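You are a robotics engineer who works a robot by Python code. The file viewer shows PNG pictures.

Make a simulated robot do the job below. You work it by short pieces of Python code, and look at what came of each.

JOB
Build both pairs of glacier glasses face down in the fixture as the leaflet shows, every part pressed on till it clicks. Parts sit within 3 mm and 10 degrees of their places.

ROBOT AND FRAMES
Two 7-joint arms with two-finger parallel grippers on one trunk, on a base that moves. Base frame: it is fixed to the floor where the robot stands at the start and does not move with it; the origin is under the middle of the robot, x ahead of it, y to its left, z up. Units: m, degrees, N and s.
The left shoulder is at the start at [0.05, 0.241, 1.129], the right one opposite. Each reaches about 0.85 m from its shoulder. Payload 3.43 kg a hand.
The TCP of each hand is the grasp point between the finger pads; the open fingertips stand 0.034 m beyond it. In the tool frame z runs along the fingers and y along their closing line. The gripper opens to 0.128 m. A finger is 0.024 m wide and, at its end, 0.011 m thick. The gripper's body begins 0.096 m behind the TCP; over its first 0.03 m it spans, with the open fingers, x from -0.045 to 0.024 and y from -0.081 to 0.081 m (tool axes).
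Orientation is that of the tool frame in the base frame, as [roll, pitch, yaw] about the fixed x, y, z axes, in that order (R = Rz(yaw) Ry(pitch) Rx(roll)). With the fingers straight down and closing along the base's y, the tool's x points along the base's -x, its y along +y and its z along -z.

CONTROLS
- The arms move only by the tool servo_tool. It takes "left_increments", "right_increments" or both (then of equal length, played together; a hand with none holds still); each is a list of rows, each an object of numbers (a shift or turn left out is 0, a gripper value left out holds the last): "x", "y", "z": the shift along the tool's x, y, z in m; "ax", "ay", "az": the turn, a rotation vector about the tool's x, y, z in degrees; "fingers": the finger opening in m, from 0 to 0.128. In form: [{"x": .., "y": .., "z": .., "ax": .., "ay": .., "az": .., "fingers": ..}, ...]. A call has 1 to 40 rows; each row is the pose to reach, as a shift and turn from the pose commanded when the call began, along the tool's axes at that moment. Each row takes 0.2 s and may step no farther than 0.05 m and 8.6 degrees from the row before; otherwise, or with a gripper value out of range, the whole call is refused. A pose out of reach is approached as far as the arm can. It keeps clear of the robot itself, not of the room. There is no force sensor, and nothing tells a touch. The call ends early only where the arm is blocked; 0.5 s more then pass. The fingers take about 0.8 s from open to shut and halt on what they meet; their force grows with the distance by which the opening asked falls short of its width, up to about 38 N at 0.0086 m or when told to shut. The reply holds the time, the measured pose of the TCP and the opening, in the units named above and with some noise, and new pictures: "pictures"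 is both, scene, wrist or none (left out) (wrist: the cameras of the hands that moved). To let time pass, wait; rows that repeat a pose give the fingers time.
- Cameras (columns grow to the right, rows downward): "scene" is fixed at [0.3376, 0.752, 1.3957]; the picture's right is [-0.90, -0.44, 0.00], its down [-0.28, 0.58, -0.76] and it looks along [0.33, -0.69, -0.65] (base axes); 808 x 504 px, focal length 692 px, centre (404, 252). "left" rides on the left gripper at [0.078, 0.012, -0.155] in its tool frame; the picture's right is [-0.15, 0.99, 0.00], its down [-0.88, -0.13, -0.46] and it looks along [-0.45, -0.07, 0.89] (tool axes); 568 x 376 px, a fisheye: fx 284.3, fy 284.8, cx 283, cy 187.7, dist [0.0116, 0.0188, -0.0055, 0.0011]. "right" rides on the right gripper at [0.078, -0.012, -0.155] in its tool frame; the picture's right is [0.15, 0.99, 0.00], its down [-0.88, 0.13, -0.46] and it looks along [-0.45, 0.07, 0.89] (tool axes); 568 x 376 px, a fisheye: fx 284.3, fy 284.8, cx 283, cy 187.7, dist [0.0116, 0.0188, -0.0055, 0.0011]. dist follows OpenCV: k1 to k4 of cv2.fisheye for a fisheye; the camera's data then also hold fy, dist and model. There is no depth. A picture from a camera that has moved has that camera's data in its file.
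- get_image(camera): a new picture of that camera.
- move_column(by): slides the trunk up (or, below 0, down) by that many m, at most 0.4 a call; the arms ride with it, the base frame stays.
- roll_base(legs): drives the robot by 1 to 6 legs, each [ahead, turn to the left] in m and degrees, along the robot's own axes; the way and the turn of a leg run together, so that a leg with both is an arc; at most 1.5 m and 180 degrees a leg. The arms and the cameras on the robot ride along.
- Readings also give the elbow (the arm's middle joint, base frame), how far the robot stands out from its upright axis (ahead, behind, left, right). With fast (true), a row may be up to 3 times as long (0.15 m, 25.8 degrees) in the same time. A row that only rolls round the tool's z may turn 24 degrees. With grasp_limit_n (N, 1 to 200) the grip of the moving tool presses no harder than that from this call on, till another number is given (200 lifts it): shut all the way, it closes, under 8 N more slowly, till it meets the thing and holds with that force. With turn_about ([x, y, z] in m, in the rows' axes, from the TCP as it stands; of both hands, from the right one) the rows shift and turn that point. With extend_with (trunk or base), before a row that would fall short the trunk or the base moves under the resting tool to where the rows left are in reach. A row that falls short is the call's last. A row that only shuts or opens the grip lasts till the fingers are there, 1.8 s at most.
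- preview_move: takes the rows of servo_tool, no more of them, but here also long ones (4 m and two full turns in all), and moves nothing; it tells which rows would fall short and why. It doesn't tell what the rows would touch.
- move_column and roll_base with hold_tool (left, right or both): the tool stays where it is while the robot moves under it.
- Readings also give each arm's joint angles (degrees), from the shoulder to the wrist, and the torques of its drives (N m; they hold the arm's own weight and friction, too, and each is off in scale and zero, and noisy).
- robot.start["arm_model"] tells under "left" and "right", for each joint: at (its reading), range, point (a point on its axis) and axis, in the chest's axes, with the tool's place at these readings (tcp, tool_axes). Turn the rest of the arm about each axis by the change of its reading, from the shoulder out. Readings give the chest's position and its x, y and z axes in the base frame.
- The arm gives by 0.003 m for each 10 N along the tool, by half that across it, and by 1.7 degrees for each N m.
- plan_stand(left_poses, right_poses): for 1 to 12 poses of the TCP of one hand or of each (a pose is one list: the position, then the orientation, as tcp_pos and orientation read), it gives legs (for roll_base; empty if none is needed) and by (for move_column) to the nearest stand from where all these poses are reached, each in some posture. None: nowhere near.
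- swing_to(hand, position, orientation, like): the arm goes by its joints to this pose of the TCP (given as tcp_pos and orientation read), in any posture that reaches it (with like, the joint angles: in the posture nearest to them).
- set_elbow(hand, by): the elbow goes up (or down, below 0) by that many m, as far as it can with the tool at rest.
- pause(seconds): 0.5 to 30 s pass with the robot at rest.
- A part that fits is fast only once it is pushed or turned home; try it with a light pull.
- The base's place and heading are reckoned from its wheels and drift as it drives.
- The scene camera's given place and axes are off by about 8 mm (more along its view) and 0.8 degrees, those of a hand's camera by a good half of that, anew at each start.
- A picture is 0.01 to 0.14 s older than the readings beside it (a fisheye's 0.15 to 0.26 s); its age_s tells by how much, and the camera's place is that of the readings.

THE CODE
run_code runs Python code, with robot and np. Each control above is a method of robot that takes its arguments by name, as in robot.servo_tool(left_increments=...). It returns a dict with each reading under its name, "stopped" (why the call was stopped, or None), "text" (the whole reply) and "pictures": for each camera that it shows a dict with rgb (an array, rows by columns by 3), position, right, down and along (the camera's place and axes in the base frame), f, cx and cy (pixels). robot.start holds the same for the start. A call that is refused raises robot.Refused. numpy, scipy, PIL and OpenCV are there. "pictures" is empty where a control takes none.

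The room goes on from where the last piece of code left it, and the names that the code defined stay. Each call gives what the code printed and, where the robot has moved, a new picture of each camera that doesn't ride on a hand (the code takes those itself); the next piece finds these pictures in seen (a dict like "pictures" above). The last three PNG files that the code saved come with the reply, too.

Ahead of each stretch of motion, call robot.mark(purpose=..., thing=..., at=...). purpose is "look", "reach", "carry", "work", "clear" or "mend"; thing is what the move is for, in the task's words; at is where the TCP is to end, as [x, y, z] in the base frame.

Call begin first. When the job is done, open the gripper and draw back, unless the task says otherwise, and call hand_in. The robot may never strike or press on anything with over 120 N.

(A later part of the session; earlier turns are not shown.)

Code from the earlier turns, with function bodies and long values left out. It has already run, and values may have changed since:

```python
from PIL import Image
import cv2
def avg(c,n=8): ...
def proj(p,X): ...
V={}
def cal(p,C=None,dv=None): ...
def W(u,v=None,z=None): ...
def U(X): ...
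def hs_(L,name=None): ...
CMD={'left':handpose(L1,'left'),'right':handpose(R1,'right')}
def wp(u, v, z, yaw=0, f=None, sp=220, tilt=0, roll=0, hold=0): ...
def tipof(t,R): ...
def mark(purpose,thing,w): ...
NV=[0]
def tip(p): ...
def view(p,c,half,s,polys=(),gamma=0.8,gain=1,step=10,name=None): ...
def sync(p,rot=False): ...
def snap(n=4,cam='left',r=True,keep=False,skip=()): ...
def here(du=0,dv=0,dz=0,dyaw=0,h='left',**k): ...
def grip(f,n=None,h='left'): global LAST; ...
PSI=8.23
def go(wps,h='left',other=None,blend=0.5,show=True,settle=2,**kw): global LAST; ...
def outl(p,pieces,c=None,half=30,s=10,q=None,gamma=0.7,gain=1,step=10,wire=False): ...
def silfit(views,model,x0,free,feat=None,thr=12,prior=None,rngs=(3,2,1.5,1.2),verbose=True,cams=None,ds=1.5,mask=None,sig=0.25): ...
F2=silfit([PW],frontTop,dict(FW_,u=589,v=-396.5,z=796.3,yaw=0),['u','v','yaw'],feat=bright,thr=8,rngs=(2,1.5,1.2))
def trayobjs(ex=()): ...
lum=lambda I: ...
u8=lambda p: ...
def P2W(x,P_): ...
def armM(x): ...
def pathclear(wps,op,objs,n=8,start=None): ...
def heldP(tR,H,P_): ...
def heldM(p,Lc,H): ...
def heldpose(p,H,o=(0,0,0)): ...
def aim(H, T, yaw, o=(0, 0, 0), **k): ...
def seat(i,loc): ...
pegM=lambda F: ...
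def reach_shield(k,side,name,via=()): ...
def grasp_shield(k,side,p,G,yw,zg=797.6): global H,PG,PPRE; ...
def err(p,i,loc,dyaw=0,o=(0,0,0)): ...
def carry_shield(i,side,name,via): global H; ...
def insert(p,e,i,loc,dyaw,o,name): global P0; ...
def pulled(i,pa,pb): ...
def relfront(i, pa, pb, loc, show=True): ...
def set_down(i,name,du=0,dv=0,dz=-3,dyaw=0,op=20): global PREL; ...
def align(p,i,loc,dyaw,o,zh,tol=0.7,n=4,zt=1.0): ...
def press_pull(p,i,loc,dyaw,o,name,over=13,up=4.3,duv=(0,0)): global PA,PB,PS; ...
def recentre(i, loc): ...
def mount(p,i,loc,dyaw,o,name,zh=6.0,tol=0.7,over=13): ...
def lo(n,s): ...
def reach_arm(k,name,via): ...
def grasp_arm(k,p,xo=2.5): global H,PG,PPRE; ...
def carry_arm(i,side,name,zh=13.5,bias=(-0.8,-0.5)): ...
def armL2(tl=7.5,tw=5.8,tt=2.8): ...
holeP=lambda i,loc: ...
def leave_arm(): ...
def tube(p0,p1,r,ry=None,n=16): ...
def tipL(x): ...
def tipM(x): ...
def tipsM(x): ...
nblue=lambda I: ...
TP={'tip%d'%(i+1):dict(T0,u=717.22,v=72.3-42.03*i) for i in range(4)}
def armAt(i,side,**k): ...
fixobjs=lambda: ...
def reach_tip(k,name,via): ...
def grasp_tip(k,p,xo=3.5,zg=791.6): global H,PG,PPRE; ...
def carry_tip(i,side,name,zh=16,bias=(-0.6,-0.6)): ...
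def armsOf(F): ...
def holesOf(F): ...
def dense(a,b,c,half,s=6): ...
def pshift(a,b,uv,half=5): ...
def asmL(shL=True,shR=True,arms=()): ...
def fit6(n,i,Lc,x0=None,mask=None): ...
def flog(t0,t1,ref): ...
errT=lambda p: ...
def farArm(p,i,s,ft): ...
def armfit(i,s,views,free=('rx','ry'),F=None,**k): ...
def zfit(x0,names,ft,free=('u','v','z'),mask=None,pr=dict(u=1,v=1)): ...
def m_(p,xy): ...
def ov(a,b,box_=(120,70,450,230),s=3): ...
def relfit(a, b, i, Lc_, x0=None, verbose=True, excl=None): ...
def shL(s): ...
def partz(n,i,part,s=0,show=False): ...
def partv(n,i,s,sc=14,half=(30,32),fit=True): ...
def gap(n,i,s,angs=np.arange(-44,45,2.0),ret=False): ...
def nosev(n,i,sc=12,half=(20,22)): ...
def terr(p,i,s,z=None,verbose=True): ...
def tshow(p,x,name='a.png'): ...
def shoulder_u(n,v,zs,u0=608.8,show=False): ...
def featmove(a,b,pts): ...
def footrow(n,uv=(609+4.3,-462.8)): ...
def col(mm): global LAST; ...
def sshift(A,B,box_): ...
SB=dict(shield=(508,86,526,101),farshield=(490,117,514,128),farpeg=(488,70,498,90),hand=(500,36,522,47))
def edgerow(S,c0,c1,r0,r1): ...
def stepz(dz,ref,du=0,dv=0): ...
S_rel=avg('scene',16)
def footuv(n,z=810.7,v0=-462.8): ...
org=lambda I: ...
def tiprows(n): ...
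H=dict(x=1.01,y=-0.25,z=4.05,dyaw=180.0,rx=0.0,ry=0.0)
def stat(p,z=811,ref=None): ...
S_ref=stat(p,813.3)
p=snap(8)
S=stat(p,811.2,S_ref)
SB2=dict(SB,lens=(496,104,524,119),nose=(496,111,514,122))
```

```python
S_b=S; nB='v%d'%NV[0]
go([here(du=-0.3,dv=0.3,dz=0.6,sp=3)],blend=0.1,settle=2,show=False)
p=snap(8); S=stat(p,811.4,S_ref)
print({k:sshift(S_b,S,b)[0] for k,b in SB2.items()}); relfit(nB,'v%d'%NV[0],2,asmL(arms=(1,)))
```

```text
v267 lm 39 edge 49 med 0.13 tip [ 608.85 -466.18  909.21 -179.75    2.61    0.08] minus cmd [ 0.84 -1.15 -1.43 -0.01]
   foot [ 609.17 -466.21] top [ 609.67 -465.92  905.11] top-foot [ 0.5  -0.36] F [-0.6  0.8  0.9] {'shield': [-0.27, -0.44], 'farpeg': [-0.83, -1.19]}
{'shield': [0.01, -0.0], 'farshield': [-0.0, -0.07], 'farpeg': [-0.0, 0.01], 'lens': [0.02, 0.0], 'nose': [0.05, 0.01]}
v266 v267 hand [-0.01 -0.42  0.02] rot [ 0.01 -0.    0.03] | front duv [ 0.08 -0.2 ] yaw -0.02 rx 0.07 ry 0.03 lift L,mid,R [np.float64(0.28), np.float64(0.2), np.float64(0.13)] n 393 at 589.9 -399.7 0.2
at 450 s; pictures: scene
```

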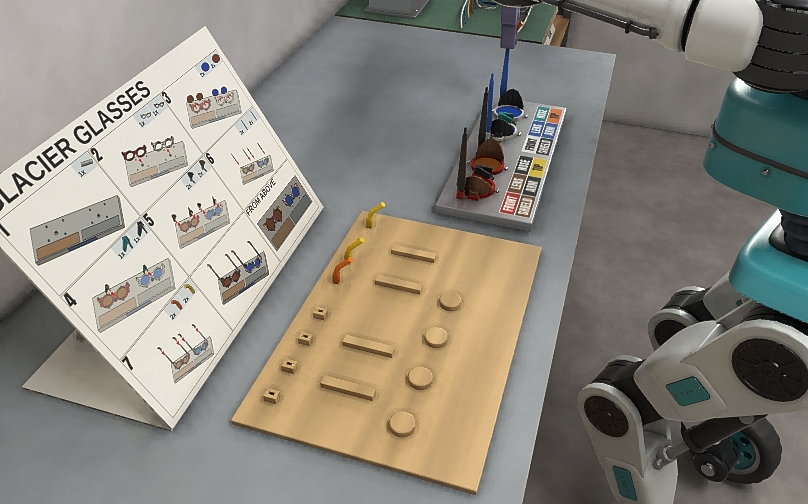

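```python
def farlean(n,i=2,s=1,z=810.7):
    p=V[n]; x0=dict(armAt(i,s,rx=0,ry=0),z=z)
    def mk(p,xy): return np.ones(len(xy),bool)
    x=silfit([p],armM,x0,['u','v','rx','ry'],feat=(lambda I:I[...,2]-I[...,0]) if i==2 else lum,thr=10,rngs=(4,3,2,1.2),ds=0.5,prior=dict(u=4,v=4,rx=3,ry=3),verbose=False)
    top=U(P2W(x,[0,0,100])); return np.round([x['u'],x['v'],top[0],top[1],x['rx'],x['ry']],2)
for k in [239,240,241,242,243,244,246,247,248,249,250,251,252,253,254,255,256,258,259,260,261,262,263,264,265,266,267]:
    n='v%d'%k; print(n,'dz %.2f'%(tip(V[n])[2]-V[n]['cmd'][2]),farlean(n))
print(PSI); q=cal(V['scene']) if 'scene' in V else None
```

```text
v239 dz -0.06 [ 605.79 -329.76  606.47 -330.82    0.61    0.39]
v240 dz 9.31 [ 605.52 -329.52  606.14 -330.66    0.65    0.35]
v241 dz 11.01 [ 605.27 -329.21  606.47 -331.16    1.12    0.69]
v242 dz 0.26 [ 604.63 -327.39  606.85 -331.04    2.09    1.27]
v243 dz -2.05 [ 604.86 -327.98  606.41 -330.6     1.5     0.89]
v244 dz -1.11 [ 605.64 -329.5   606.26 -330.23    0.42    0.36]
v246 dz -1.47 [ 605.47 -329.88  606.32 -330.87    0.57    0.49]
v247 dz -1.24 [ 605.55 -329.91  606.13 -330.69    0.45    0.33]
v248 dz 0.07 [ 605.01 -328.2   606.38 -330.43    1.28    0.78]
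v249 dz -0.03 [ 604.47 -327.7   606.22 -330.79    1.77    1.  ]
v250 dz 1.15 [ 604.19 -326.86  606.43 -330.49    2.08    1.29]
v251 dz -0.76 [ 605.45 -329.43  605.78 -329.9     0.27    0.19]
v252 dz -1.37 [ 604.49 -327.86  605.86 -330.21    1.35    0.79]
v253 dz 9.17 [ 605.08 -329.22  606.   -330.85    0.93    0.53]
v254 dz -1.63 [ 605.17 -329.67  606.23 -333.56    2.23    0.6 ]
v255 dz 0.25 [ 605.7  -329.81  606.43 -330.34    0.31    0.41]
v256 dz -0.84 [ 604.69 -328.02  605.95 -329.99    1.13    0.73]
v258 dz -0.15 [ 604.39 -327.93  606.07 -330.79    1.64    0.96]
v259 dz -0.32 [ 605.66 -330.11  606.18 -331.18    0.61    0.3 ]
v260 dz 8.45 [ 605.54 -329.86  606.88 -332.14    1.31    0.77]
v261 dz 0.17 [ 606.57 -332.53  607.26 -333.4     0.5     0.4 ]
v262 dz 0.12 [ 606.32 -331.64  607.04 -332.32    0.39    0.41]
v263 dz -0.35 [ 606.7  -331.4   607.18 -332.24    0.48    0.27]
v264 dz 3.60 [ 606.26 -331.37  607.84 -334.32    1.69    0.91]
v265 dz -0.18 [ 605.61 -329.81  607.69 -333.81    2.3     1.19]
v266 dz -0.85 [ 606.72 -330.52  609.05 -333.91    1.94    1.34]
v267 dz -1.43 [ 605.99 -329.61  609.06 -333.91    2.47    1.76]
8.23
at 450 s; pictures: none, as the robot has not moved
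```

```python
S_b=avg('scene',16); nB='v%d'%NV[0]
mark("clear","orange tip (white front, right)",here())
grip(18,200); PREL=p=snap(12); nR='v%d'%NV[0]; S_rel2=avg('scene',16)
print({k:sshift(S_b,S_rel2,b)[0] for k,b in SB2.items()}); print('vs ref',{k:sshift(S_ref,S_rel2,b)[0] for k,b in SB2.items()})
relfit(nB,nR,2,asmL(arms=(1,))); print(farlean(nR),footuv(nR),tiprows(nB),tiprows(nR))
hs_([view(V[n],(283,170),(20,60),8,gamma=0.6,step=10) for n in('v256',nB,nR)],'a.png')
hs_([cv2.resize(u8(q)[10:135,480:545],None,fx=8,fy=8,interpolation=cv2.INTER_CUBIC) for q in(S_rel,S_b,S_rel2)],'b.png')
```

```text
t 450.8 w 0.0182 
v268 lm 36 edge 49 med 0.12 tip [ 608.39 -465.25  909.19 -179.76    2.56    0.06] minus cmd [ 0.38 -0.21 -1.45 -0.02]
{'shield': [0.04, 0.12], 'farshield': [-0.05, 0.17], 'farpeg': [0.23, 0.47], 'lens': [-0.0, 0.13], 'nose': [-0.07, 0.12]}
vs ref {'shield': [-0.24, -0.32], 'farshield': [-0.37, -0.31], 'farpeg': [-0.6, -0.63], 'lens': [-0.32, -0.32], 'nose': [-0.37, -0.31]}
v267 v268 hand [-0.46  0.94 -0.02] rot [-0.01 -0.05 -0.01] | front duv [-0.16  0.41] yaw 0.01 rx 0.16 ry -0.15 lift L,mid,R [np.float64(0.0), np.float64(-0.17), np.float64(-0.35)] n 390 at 589.9 -399.7 0.2
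[ 605.81 -329.25  608.34 -333.48    2.42    1.45] (np.float64(609.05), np.float64(-465.83), 831) (np.float64(160.2), np.float64(226.78)) (np.float64(160.42), np.float64(226.92))
at 451 s; pictures: scene, a.png, b.png
```

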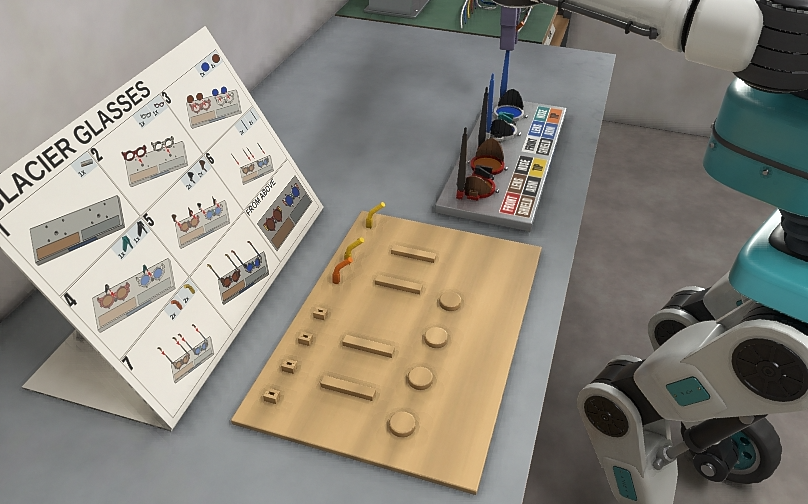

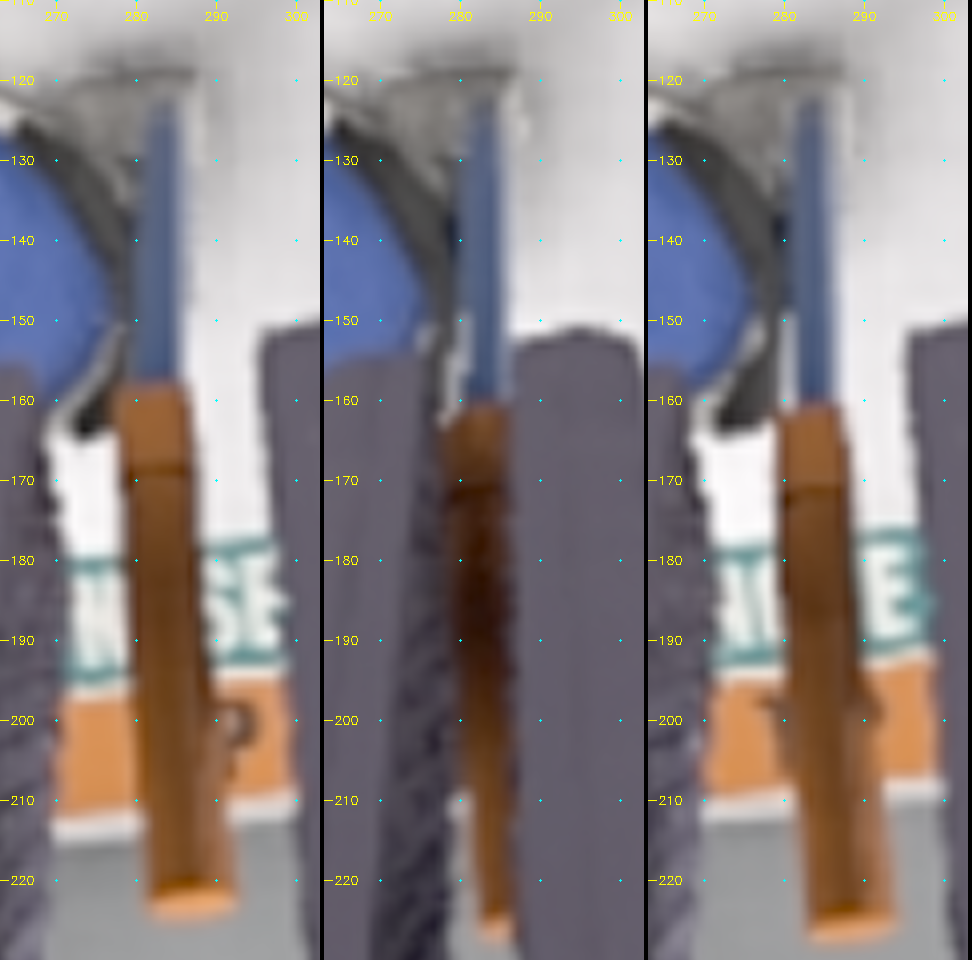

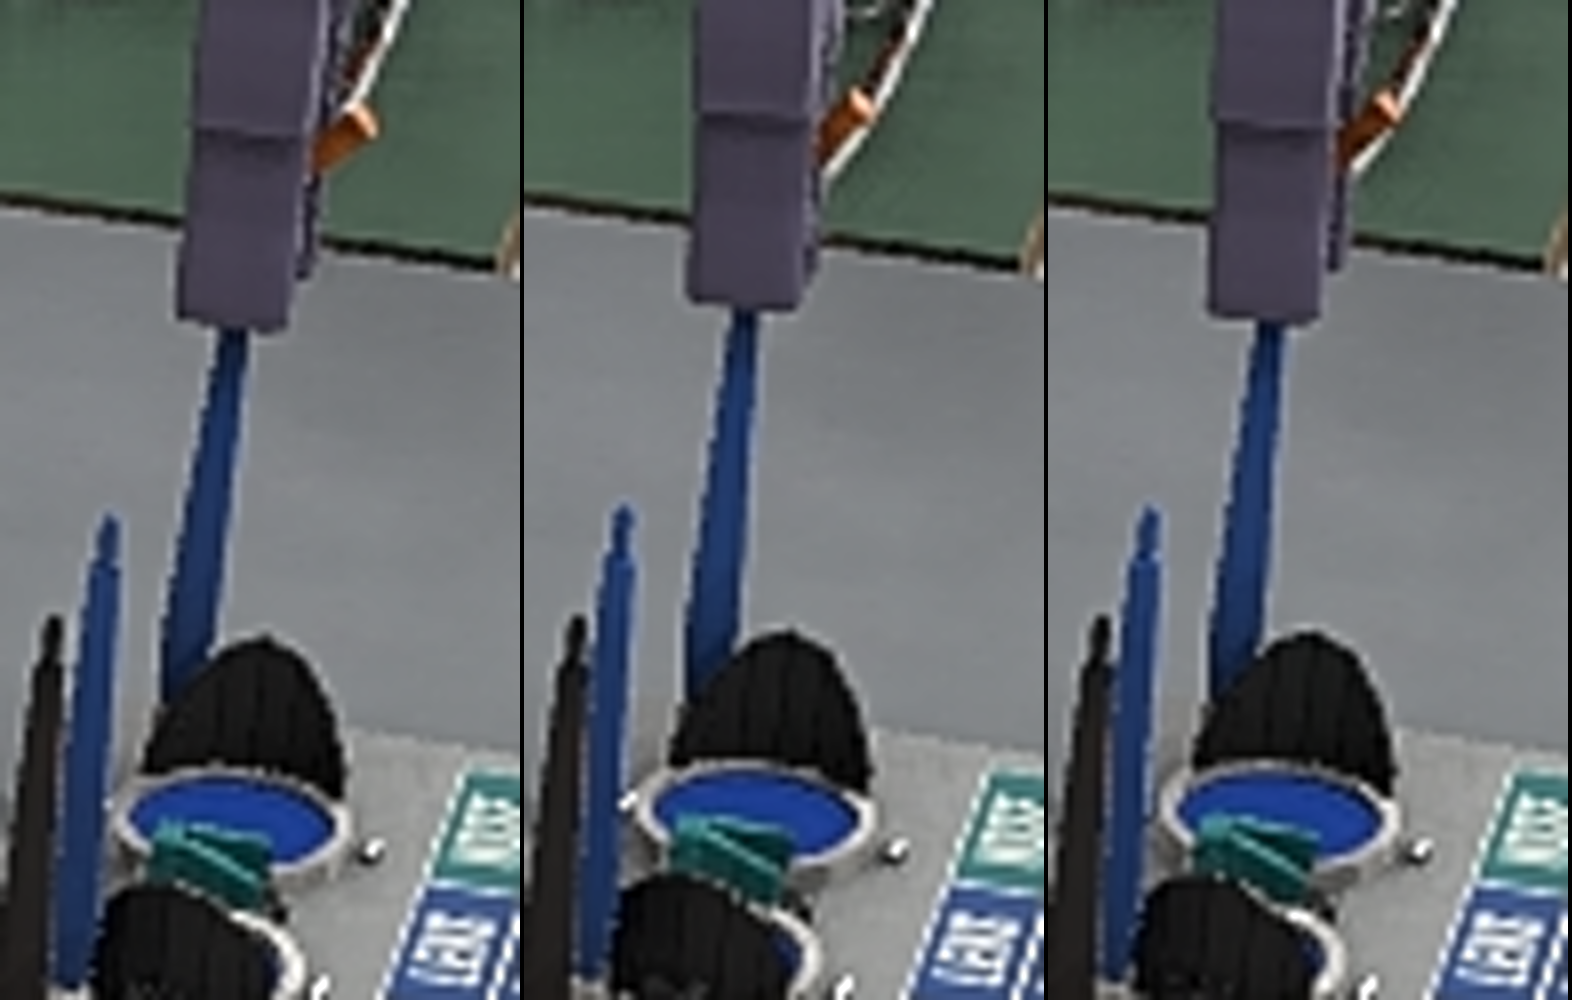

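```python
sync(PREL); c=tipof(*CMD['left']); print(c.round(1)); S_w1=S_rel2
via=[wp(c[0]+32,c[1]-0.3,c[2]+2,-180,tilt=1.5,sp=90),wp(672,-400,905,-180,sp=200),wp(708,0,862,-180,sp=240)]
objs=dict(fixobjs(),**trayobjs(('tip1',)))
print(pathclear([wp(*c[:4])]+via+[wp(714,72.3,846,-180),wp(714,72.3,803,-180)],18,objs,n=20))
p=reach_tip('tip1','orange tip (for the white front, left)',via)
Image.fromarray(outl(p,tipM(TP['tip1']),c=(285,185),half=(60,60),s=7,gamma=0.6)).save('a.png')
S_w2=avg('scene',16); print({k:sshift(S_w1,S_w2,b)[0] for k,b in SB2.items()})
Image.fromarray(cv2.resize(u8(S_w2)[10:210,440:570],None,fx=6,fy=6,interpolation=cv2.INTER_CUBIC)).save('b.png')
```

```text
[ 608.4 -465.2  909.2 -179.7    2.7   -0. ]
{'A2-1': 6.0}
t 455.3 rows 22 cmd [ 714.2   72.3  803.  -180. ] read [ 711.6   73.8  805.3 -179.9] w 0.0182 q [70, 85, -80, 90, 88, -81, -150] chest 1.1356
v269 lm 9 edge 320 med 0.17 tip [ 712.67   72.57  803.12 -179.97    0.08    0.06] minus cmd [-1.55  0.27  0.12  0.03]
u=717.15(0.13) v=72.27(0.06) yaw=0.14(0.32) n [141] med 0.23
[ 4.57  0.3  17.61]
{'shield': [-16.62, -1.42], 'farshield': [-19.27, 2.99], 'farpeg': [0.41, -3.64], 'lens': [13.63, -13.21], 'nose': [-10.42, 20.51]}
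at 455 s; pictures: scene, a.png, b.png
```

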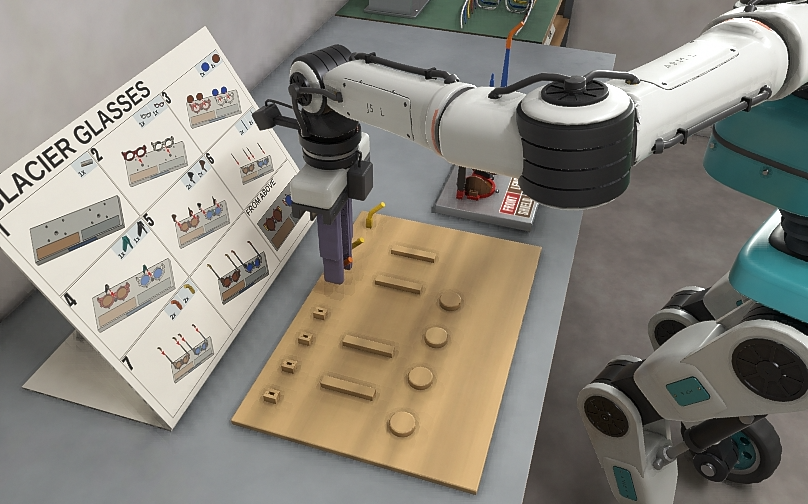

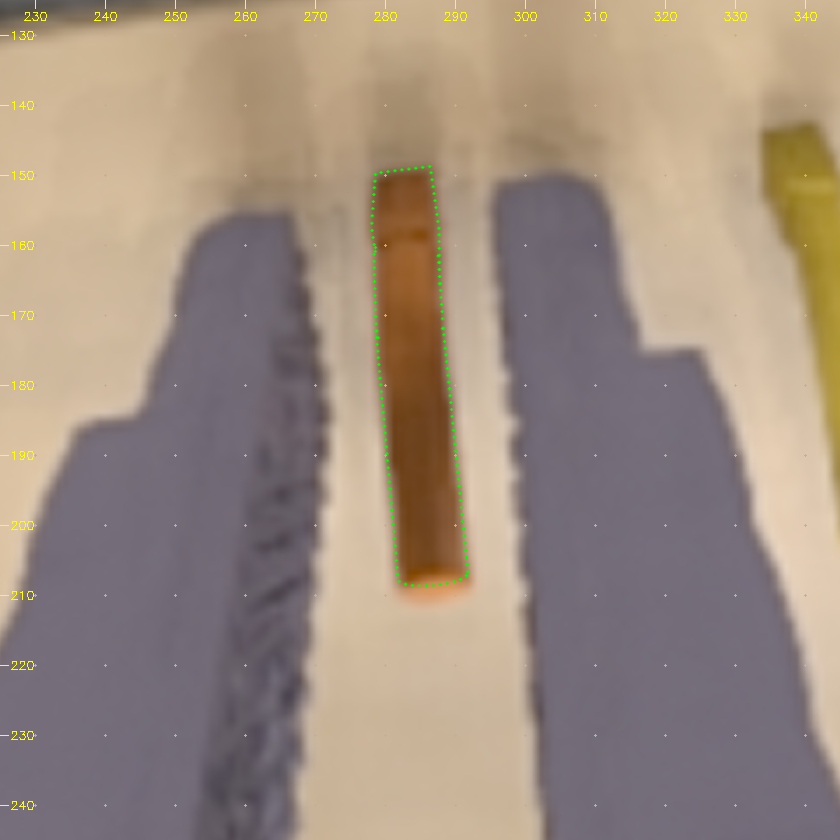

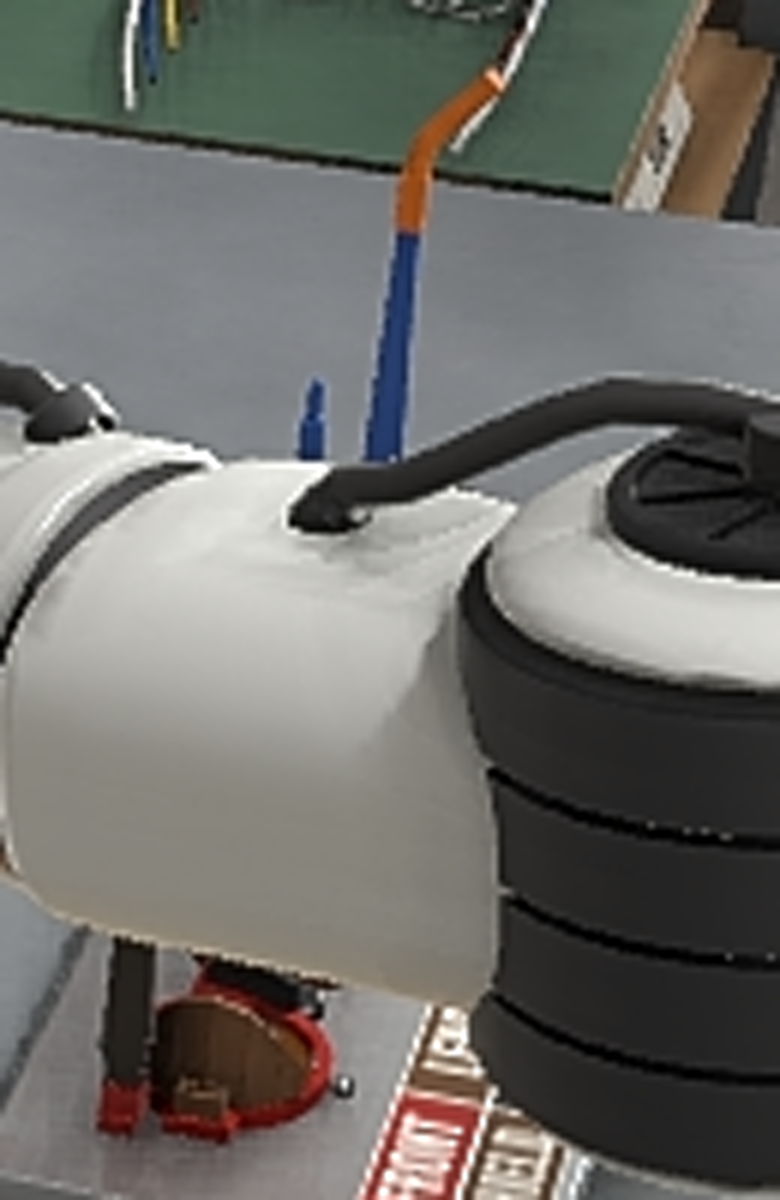

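```python
grasp_tip('tip1',p); nT='v%d'%NV[0]; print(H,tiprows(nT))
H['y']=-0.25
F2=dict(F2,u=589.7,v=-399.3,yaw=-0.1)
p,loc=carry_tip(2,1,'orange tip (white front, left)',zh=14.5,bias=(-0.5,-0.2))
nH='v%d'%NV[0]; e,x=terr(p,2,1); print(e.round(2),tiprows(nH)); tshow(p,x,'b.png')
us,I=shoulder_u(nH,x['v'],905.55,u0=608.8); print(' '.join('%.1f:%d/%d'%(a,b[0],b[2]) for a,b in zip(us[::4],I[::4])))
Image.fromarray(cv2.resize(u8(p),None,fx=3,fy=3,interpolation=cv2.INTER_CUBIC)).save('c.png')
```

```text
v270 lm 6 edge 309 med 0.20 tip [ 714.03   70.9   791.24 -179.97    0.03    0.04] minus cmd [ 0.63 -1.5  -0.36  0.03]
[ 3.19 -1.39  5.74]
v271 lm 7 edge 314 med 0.16 tip [ 713.77   71.89  791.31 -179.97    0.06    0.06] minus cmd [ 0.36 -1.29 -0.29  0.03]
[ 3.46 -0.4   5.81]
t 458.3 w 0.0064 
v272 lm 7 edge 267 med 0.14 tip [ 713.73   71.99  791.14 -179.97    0.06    0.11] minus cmd [ 0.33 -1.18 -0.46  0.03]
in hand [ 3.5  -0.3   5.64]
[717.22  72.   785.5    0.03   0.11   0.06]
{'x': np.float64(3.4953493348723645), 'y': 0.0, 'z': np.float64(5.639007962328785), 'dyaw': 180.0, 'rx': 0.0, 'ry': 0.0} (np.float64(149.82), np.float64(224.4))
t 462.8 rows 22 cmd [ 604.8 -333.8  925.4  179.9] read [ 603.6 -334.5  925.9 -179.8] w 0.0064 q [90, 32, -79, 96, 91, -101, -90] chest 1.1378
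v273 lm 34 edge 140 med 0.13 tip [ 606.88 -334.25  925.4  -179.82    0.04   -0.06] minus cmd [   2.06   -0.47   -0.02 -359.72]
u=589.79(0.09) v=-397.86(0.14) yaw=-0.10(0.13) n [138] med 0.34
[ 1.47 -2.11 14.48  0.27 -0.06  0.04]
u=606.22(0.34) v=-331.87(0.13) rx=0.87(0.14) n [94] med 0.22
[ 4.15 -0.61 14.2 ] (np.float64(155.61), np.float64(221.15))
-3.0:76/13 -2.6:79/15 -2.2:81/18 -1.8:82/19 -1.4:82/25 -1.0:82/34 -0.6:87/50 -0.2:99/75 0.2:114/101 0.6:123/121 1.0:126/131 1.4:126/138 1.8:125/139 2.2:120/136 2.6:118/135 3.0:116/134 3.4:120/138 3.8:129/146 4.2:142/159 4.6:153/169 5.0:158/174 5.4:163/177 5.8:168/181 6.2:174/186 6.6:182/193
at 463 s; pictures: scene, a.png, b.png, c.png
```

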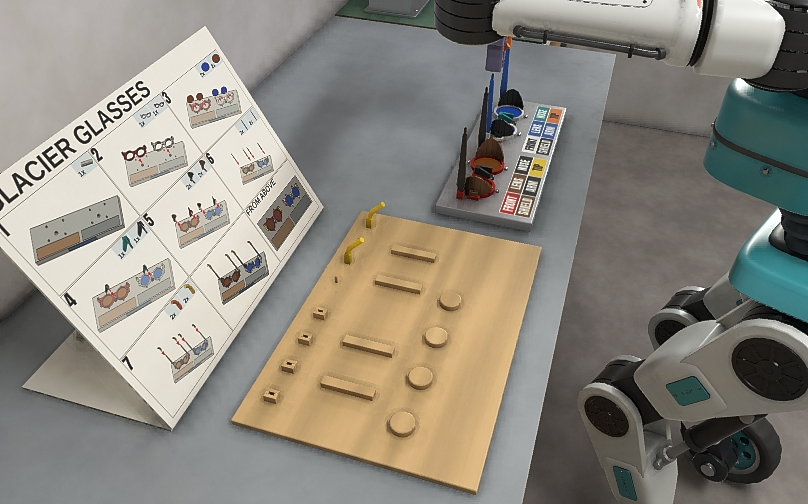

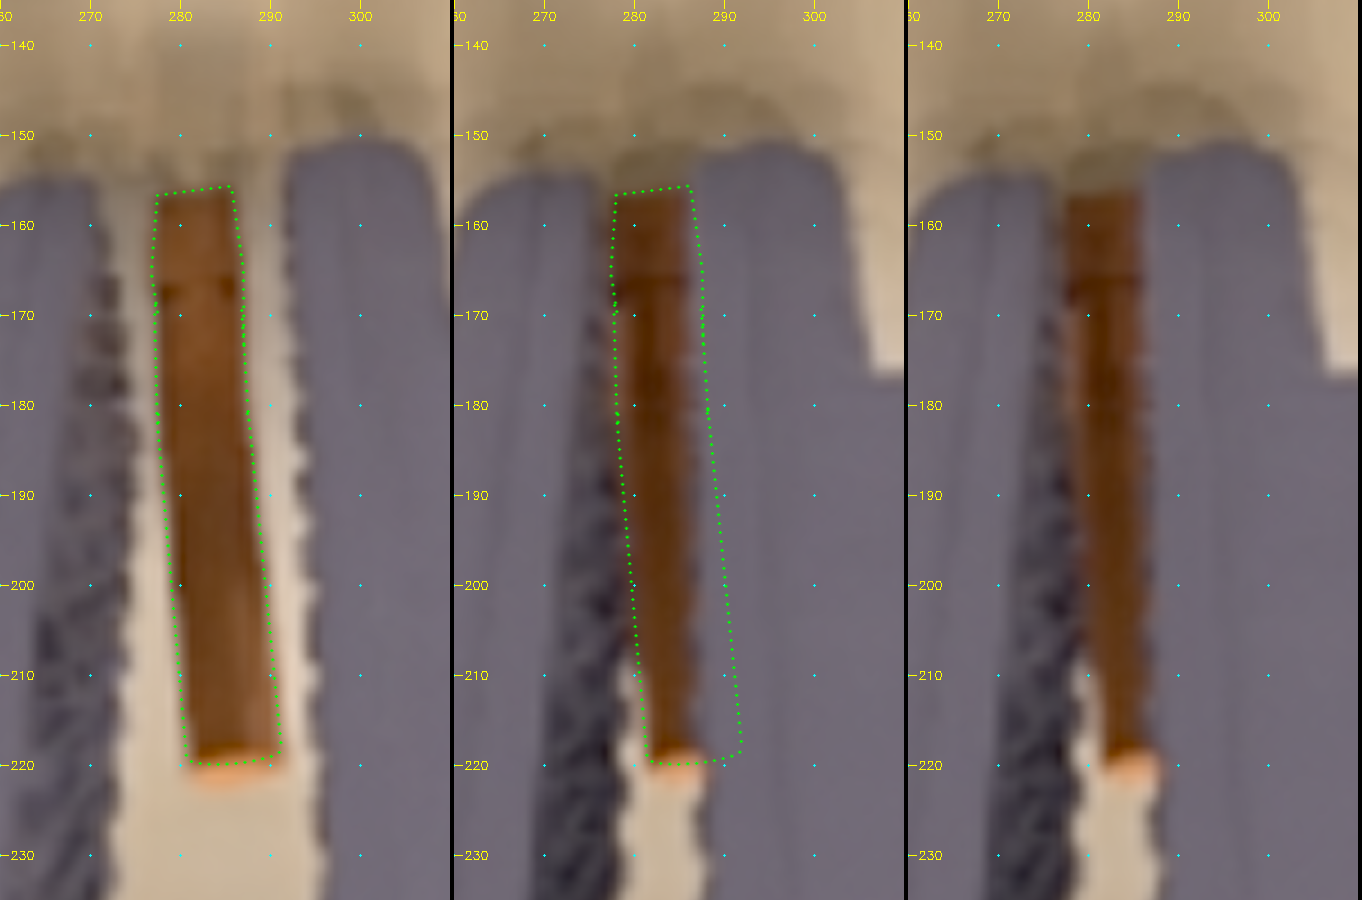

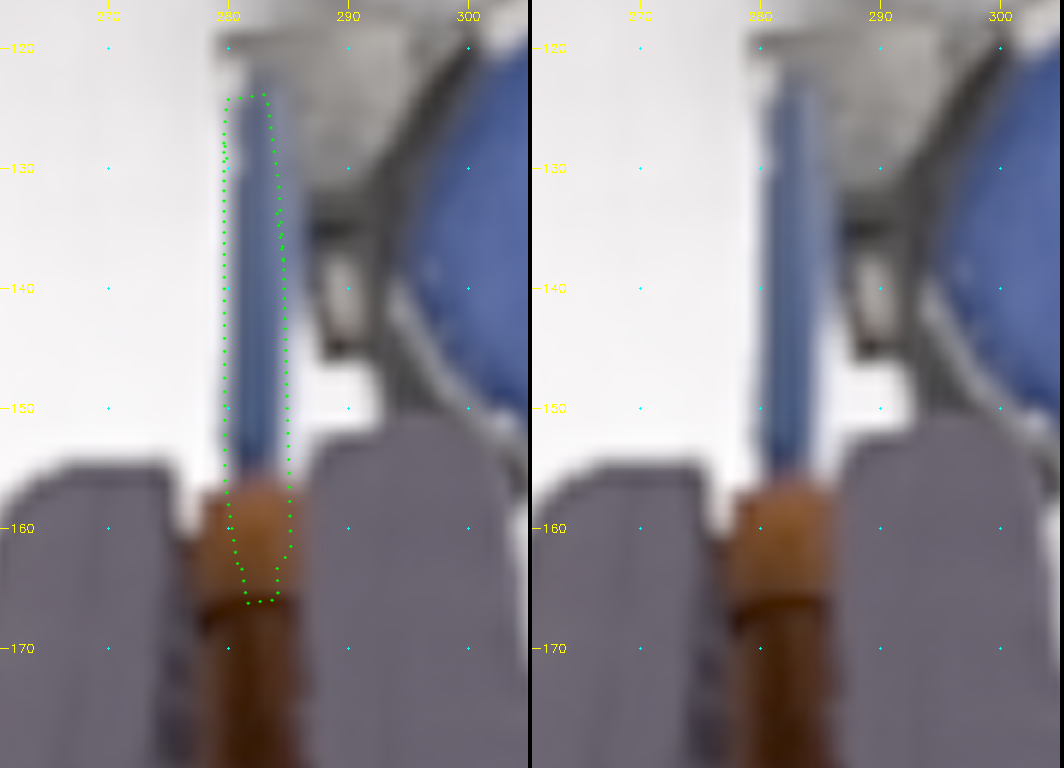

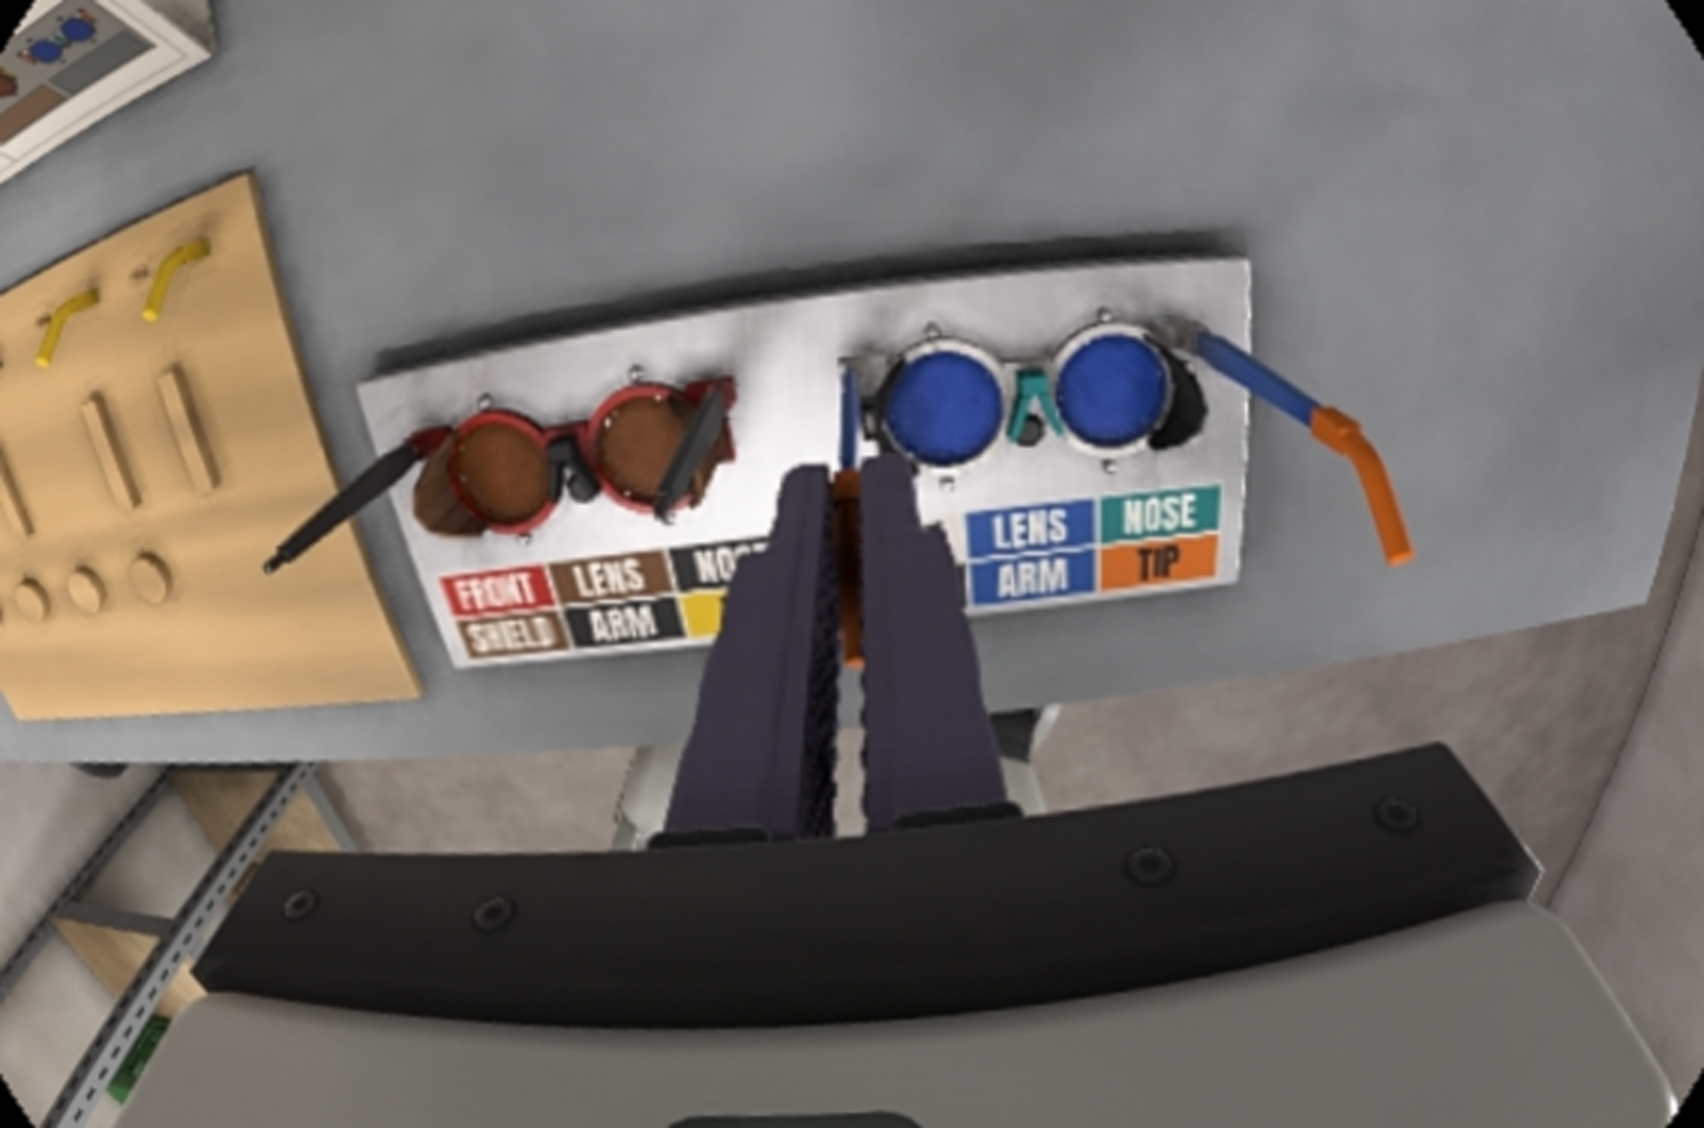

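```python
H['x']=3.6
def topv(n,v0,u0,feat=lum,rows=(146,152)):
    # sideways place of the arm's top part, from its two edges
    p=V[n]; q=cal(p); zz=np.arange(860,906,0.5); pp_=proj(q,W(np.c_[np.full(len(zz),u0+3.2),np.full(len(zz),v0),zz])); m=(pp_[:,1]>=rows[0])&(pp_[:,1]<=rows[1])
    dv=np.arange(-5,5.01,0.1); uv=proj(q,W(np.stack(np.broadcast_arrays(u0+2.0,v0+dv[None,:],zz[m][:,None]),-1).reshape(-1,3))).reshape(m.sum(),len(dv),2).astype(np.float32)
    pr=feat(cv2.remap(p['rgb'].astype(np.float32),uv[...,0],uv[...,1],cv2.INTER_CUBIC).mean(0)); g=np.gradient(pr,dv)
    def pk(g): w=np.clip(g-0.5*g.max(),0,None); return (w*dv).sum()/w.sum()
    return round(v0+(pk(g)+pk(-g))/2,2),round(pk(-g)-pk(g),2)
print(topv(nH,-333.6,609),heldpose(p,H).round(2)); footrow(nH); print(footuv(nH,810.7,-333))
us,I=shoulder_u(nH,-333.7,905.55,u0=608.8); print(' '.join('%.1f:%d/%d'%(a,b[0],b[2]) for a,b in zip(us[::4],I[::4])))
for n in('v220','v205'):
    x=silfit([V[n]],armM,dict(armAt(2,1,rx=0,ry=0),u=608.3,v=-330.7,z=810.7),['u','v','rx'],feat=lum,thr=12,rngs=(2,1.2),ds=1)
S=avg('scene',16); S_l0=S
hs_([cv2.resize(u8(S)[45:135,478:523],None,fx=11,fy=11,interpolation=cv2.INTER_CUBIC),cv2.resize(u8(S_rel2)[45:135,478:523],None,fx=11,fy=11,interpolation=cv2.INTER_CUBIC)],'a.png')
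```

```text
(np.float64(-333.54), np.float64(4.14)) [ 610.48 -334.    919.76    0.18   -0.06    0.04]
v273 hand z 925.4 foot row 123.65 col foot 282.85 top 282.60
(np.float64(608.54), np.float64(-333.99), 839)
-3.0:81/15 -2.6:84/16 -2.2:87/19 -1.8:89/21 -1.4:89/26 -1.0:87/31 -0.6:82/40 -0.2:76/46 0.2:65/53 0.6:57/56 1.0:44/58 1.4:35/56 1.8:27/57 2.2:24/58 2.6:24/63 3.0:27/68 3.4:30/72 3.8:32/75 4.2:33/77 4.6:35/78 5.0:36/79 5.4:37/80 5.8:39/80 6.2:40/81 6.6:43/82
u=608.47(0.22) v=-331.16(0.11) rx=0.17(0.08) n [144] med 0.28
u=608.10(0.17) v=-330.61(0.10) rx=0.21(0.07) n [155] med 0.18
at 463 s; pictures: a.png
```

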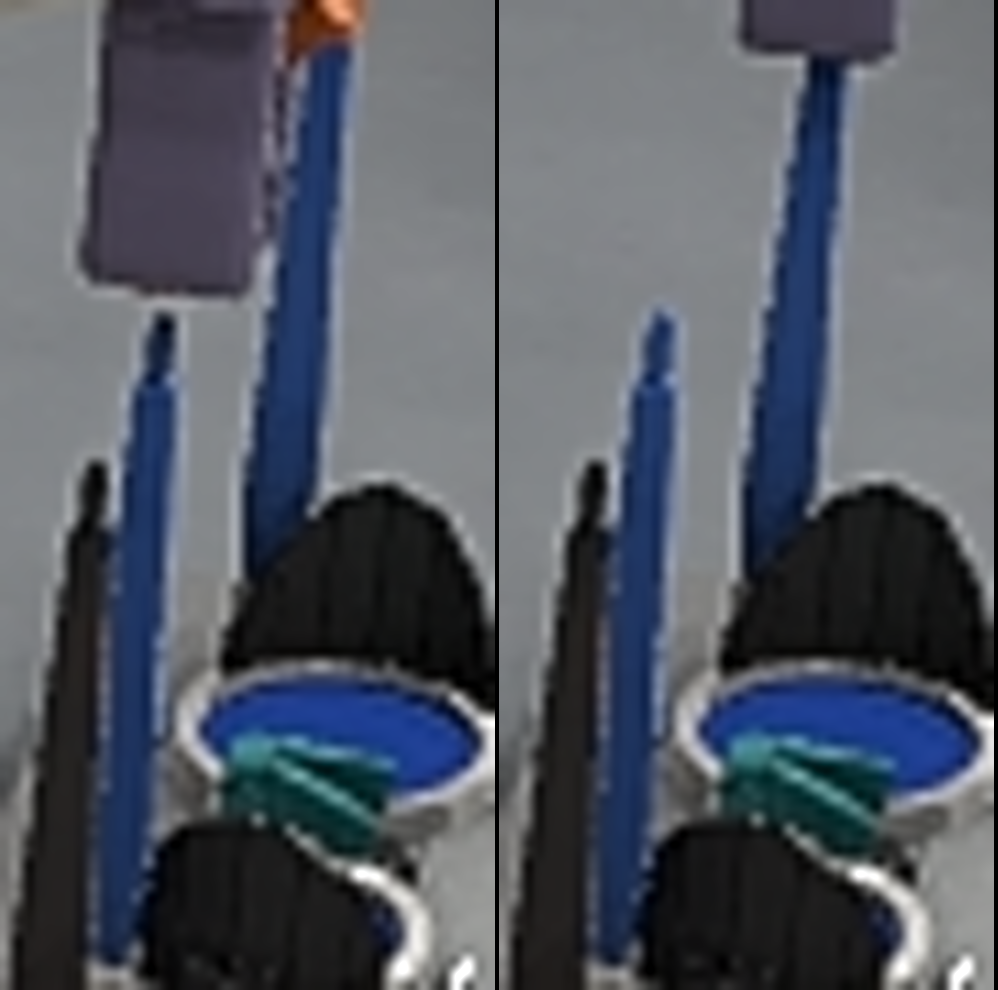

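```python
PT_=np.array([608.7,-333.55,905.0])
go([here(du=-1.1,dv=0.3,dz=-3.5,sp=10)],blend=0.15,settle=2,show=False)
p=snap(6); n_='v%d'%NV[0]; print((heldpose(p,H)[:3]-PT_).round(2),topv(n_,-333.6,609),footuv(n_,810.7,-333))
us,I=shoulder_u(n_,-333.6,905.55,u0=608.8); print(' '.join('%.1f:%d/%d'%(a,b[0],b[2]) for a,b in zip(us[::4],I[::4])))
hs_([view(V[n],(283,148),(22,32),12,gamma=0.6) for n in('v226',n_)],'a.png')
```

```text
v274 lm 34 edge 144 med 0.12 tip [ 605.21 -332.77  922.32 -179.83    0.07   -0.07] minus cmd [   1.49    0.7     0.41 -359.73]
[ 0.1   1.03 11.67] (np.float64(-333.89), np.float64(4.31)) (np.float64(608.5), np.float64(-334.01), 843)
-3.0:89/26 -2.6:91/27 -2.2:92/31 -1.8:92/35 -1.4:88/42 -1.0:84/48 -0.6:75/54 -0.2:64/56 0.2:50/58 0.6:42/59 1.0:35/60 1.4:28/58 1.8:24/56 2.2:20/54 2.6:21/56 3.0:28/65 3.4:35/74 3.8:38/78 4.2:37/77 4.6:37/77 5.0:37/76 5.4:38/76 5.8:39/77 6.2:41/78 6.6:42/78
at 464 s; pictures: scene, a.png
```

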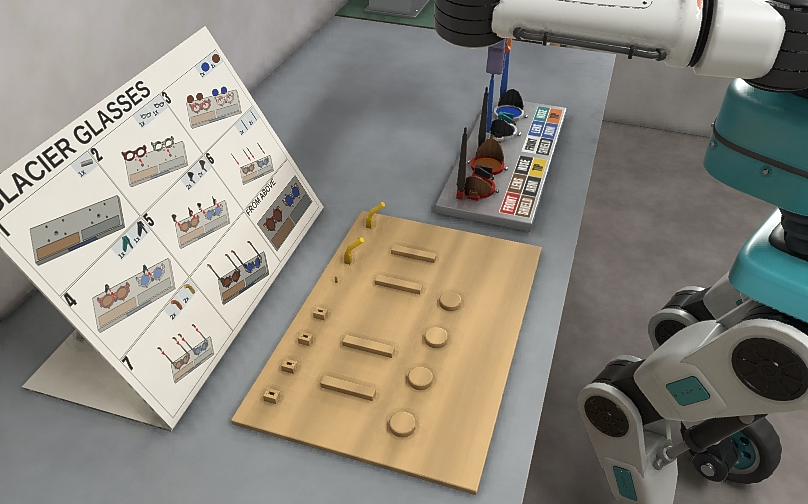

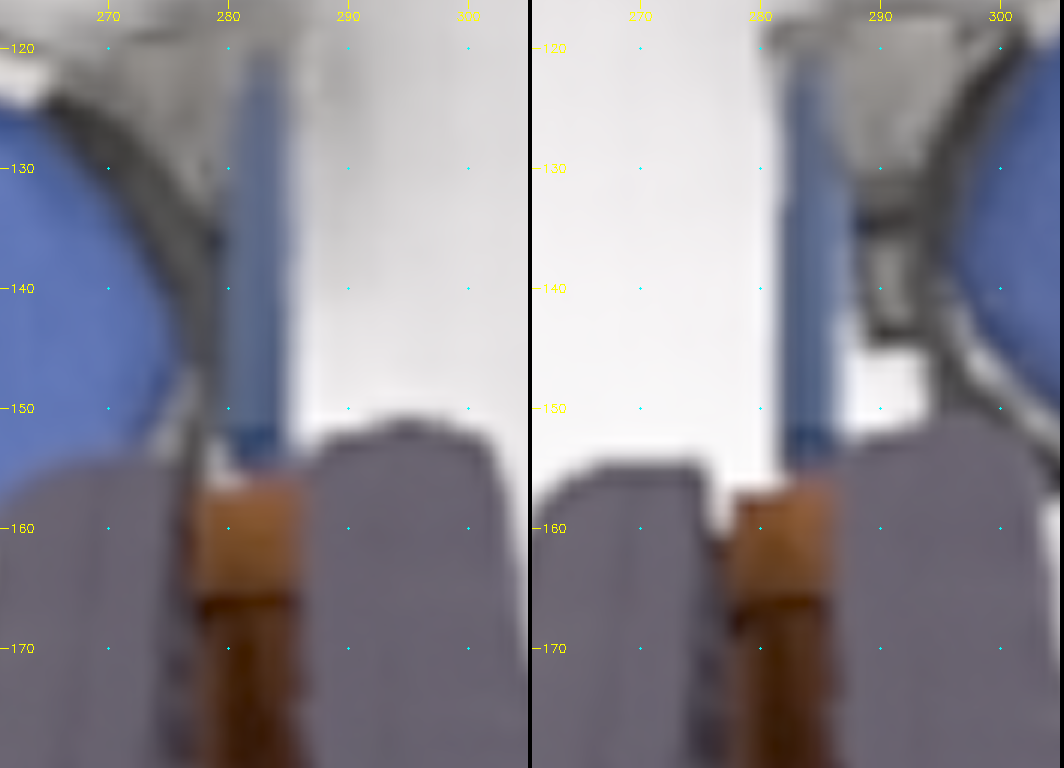

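```python
PT_=np.array([608.75,-333.75,905.0])
go([here(dv=-0.6,dz=-0.9,sp=6)],blend=0.1,settle=2,show=False)
p=snap(6); n_='v%d'%NV[0]; print((heldpose(p,H)[:3]-PT_).round(2),topv(n_,-333.6,609),footuv(n_,810.7,-333))
hs_([view(V[n],(283,148),(22,32),12,gamma=0.6) for n in('v226',n_)],'a.png')
```

```text
v275 lm 34 edge 143 med 0.12 tip [ 605.25 -332.76  922.41 -179.82    0.09   -0.07] minus cmd [   1.53    1.32    1.4  -359.72]
[ 0.09  1.24 11.77] (np.float64(-333.87), np.float64(4.31)) (np.float64(608.67), np.float64(-334.04), 844)
at 465 s; pictures: scene, a.png
```

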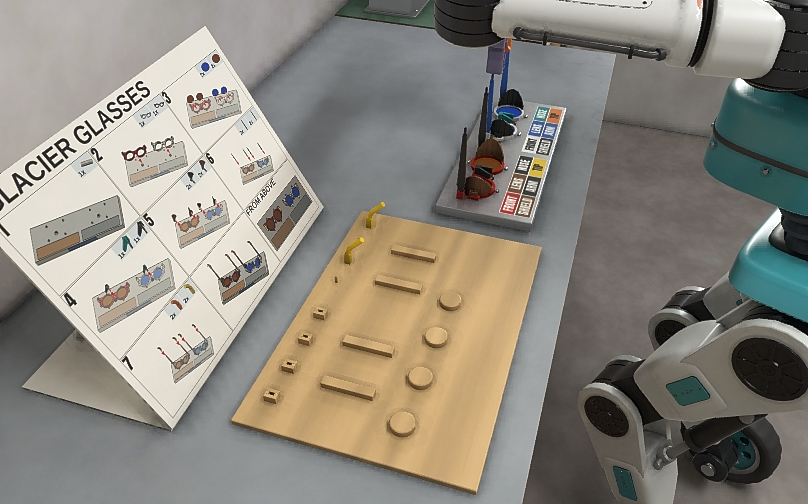

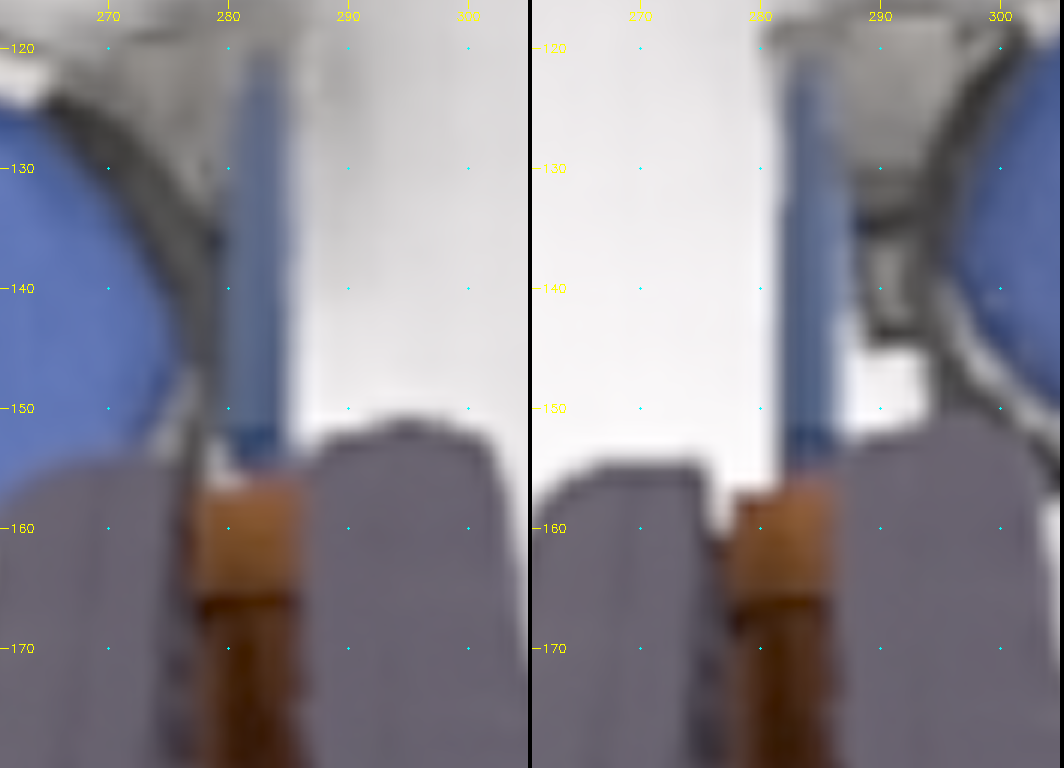

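```python
print('far tip',pshift('v274','v275',(466,184),4),pshift('v273','v275',(466,184),4))
go([here(dv=-0.4,dz=-0.1,sp=6)],blend=0.1,settle=2,show=False)
p=snap(6); n_='v%d'%NV[0]; print((heldpose(p,H)[:3]-PT_).round(2),topv(n_,-333.6,609),footuv(n_,810.7,-333))
hs_([view(V[n],(283,148),(22,32),12,gamma=0.6) for n in('v226',n_)],'a.png')
```

```text
far tip ([-0.09, 0.08], 0.06) ([4.25, -0.66], 0.11)
v276 lm 34 edge 144 med 0.13 tip [ 605.56 -333.71  922.36 -179.82    0.1    -0.07] minus cmd [   1.84    0.77    1.44 -359.72]
[ 0.4   0.3  11.71] (np.float64(-333.68), np.float64(4.44)) (np.float64(608.33), np.float64(-333.85), 841)
at 466 s; pictures: scene, a.png
```

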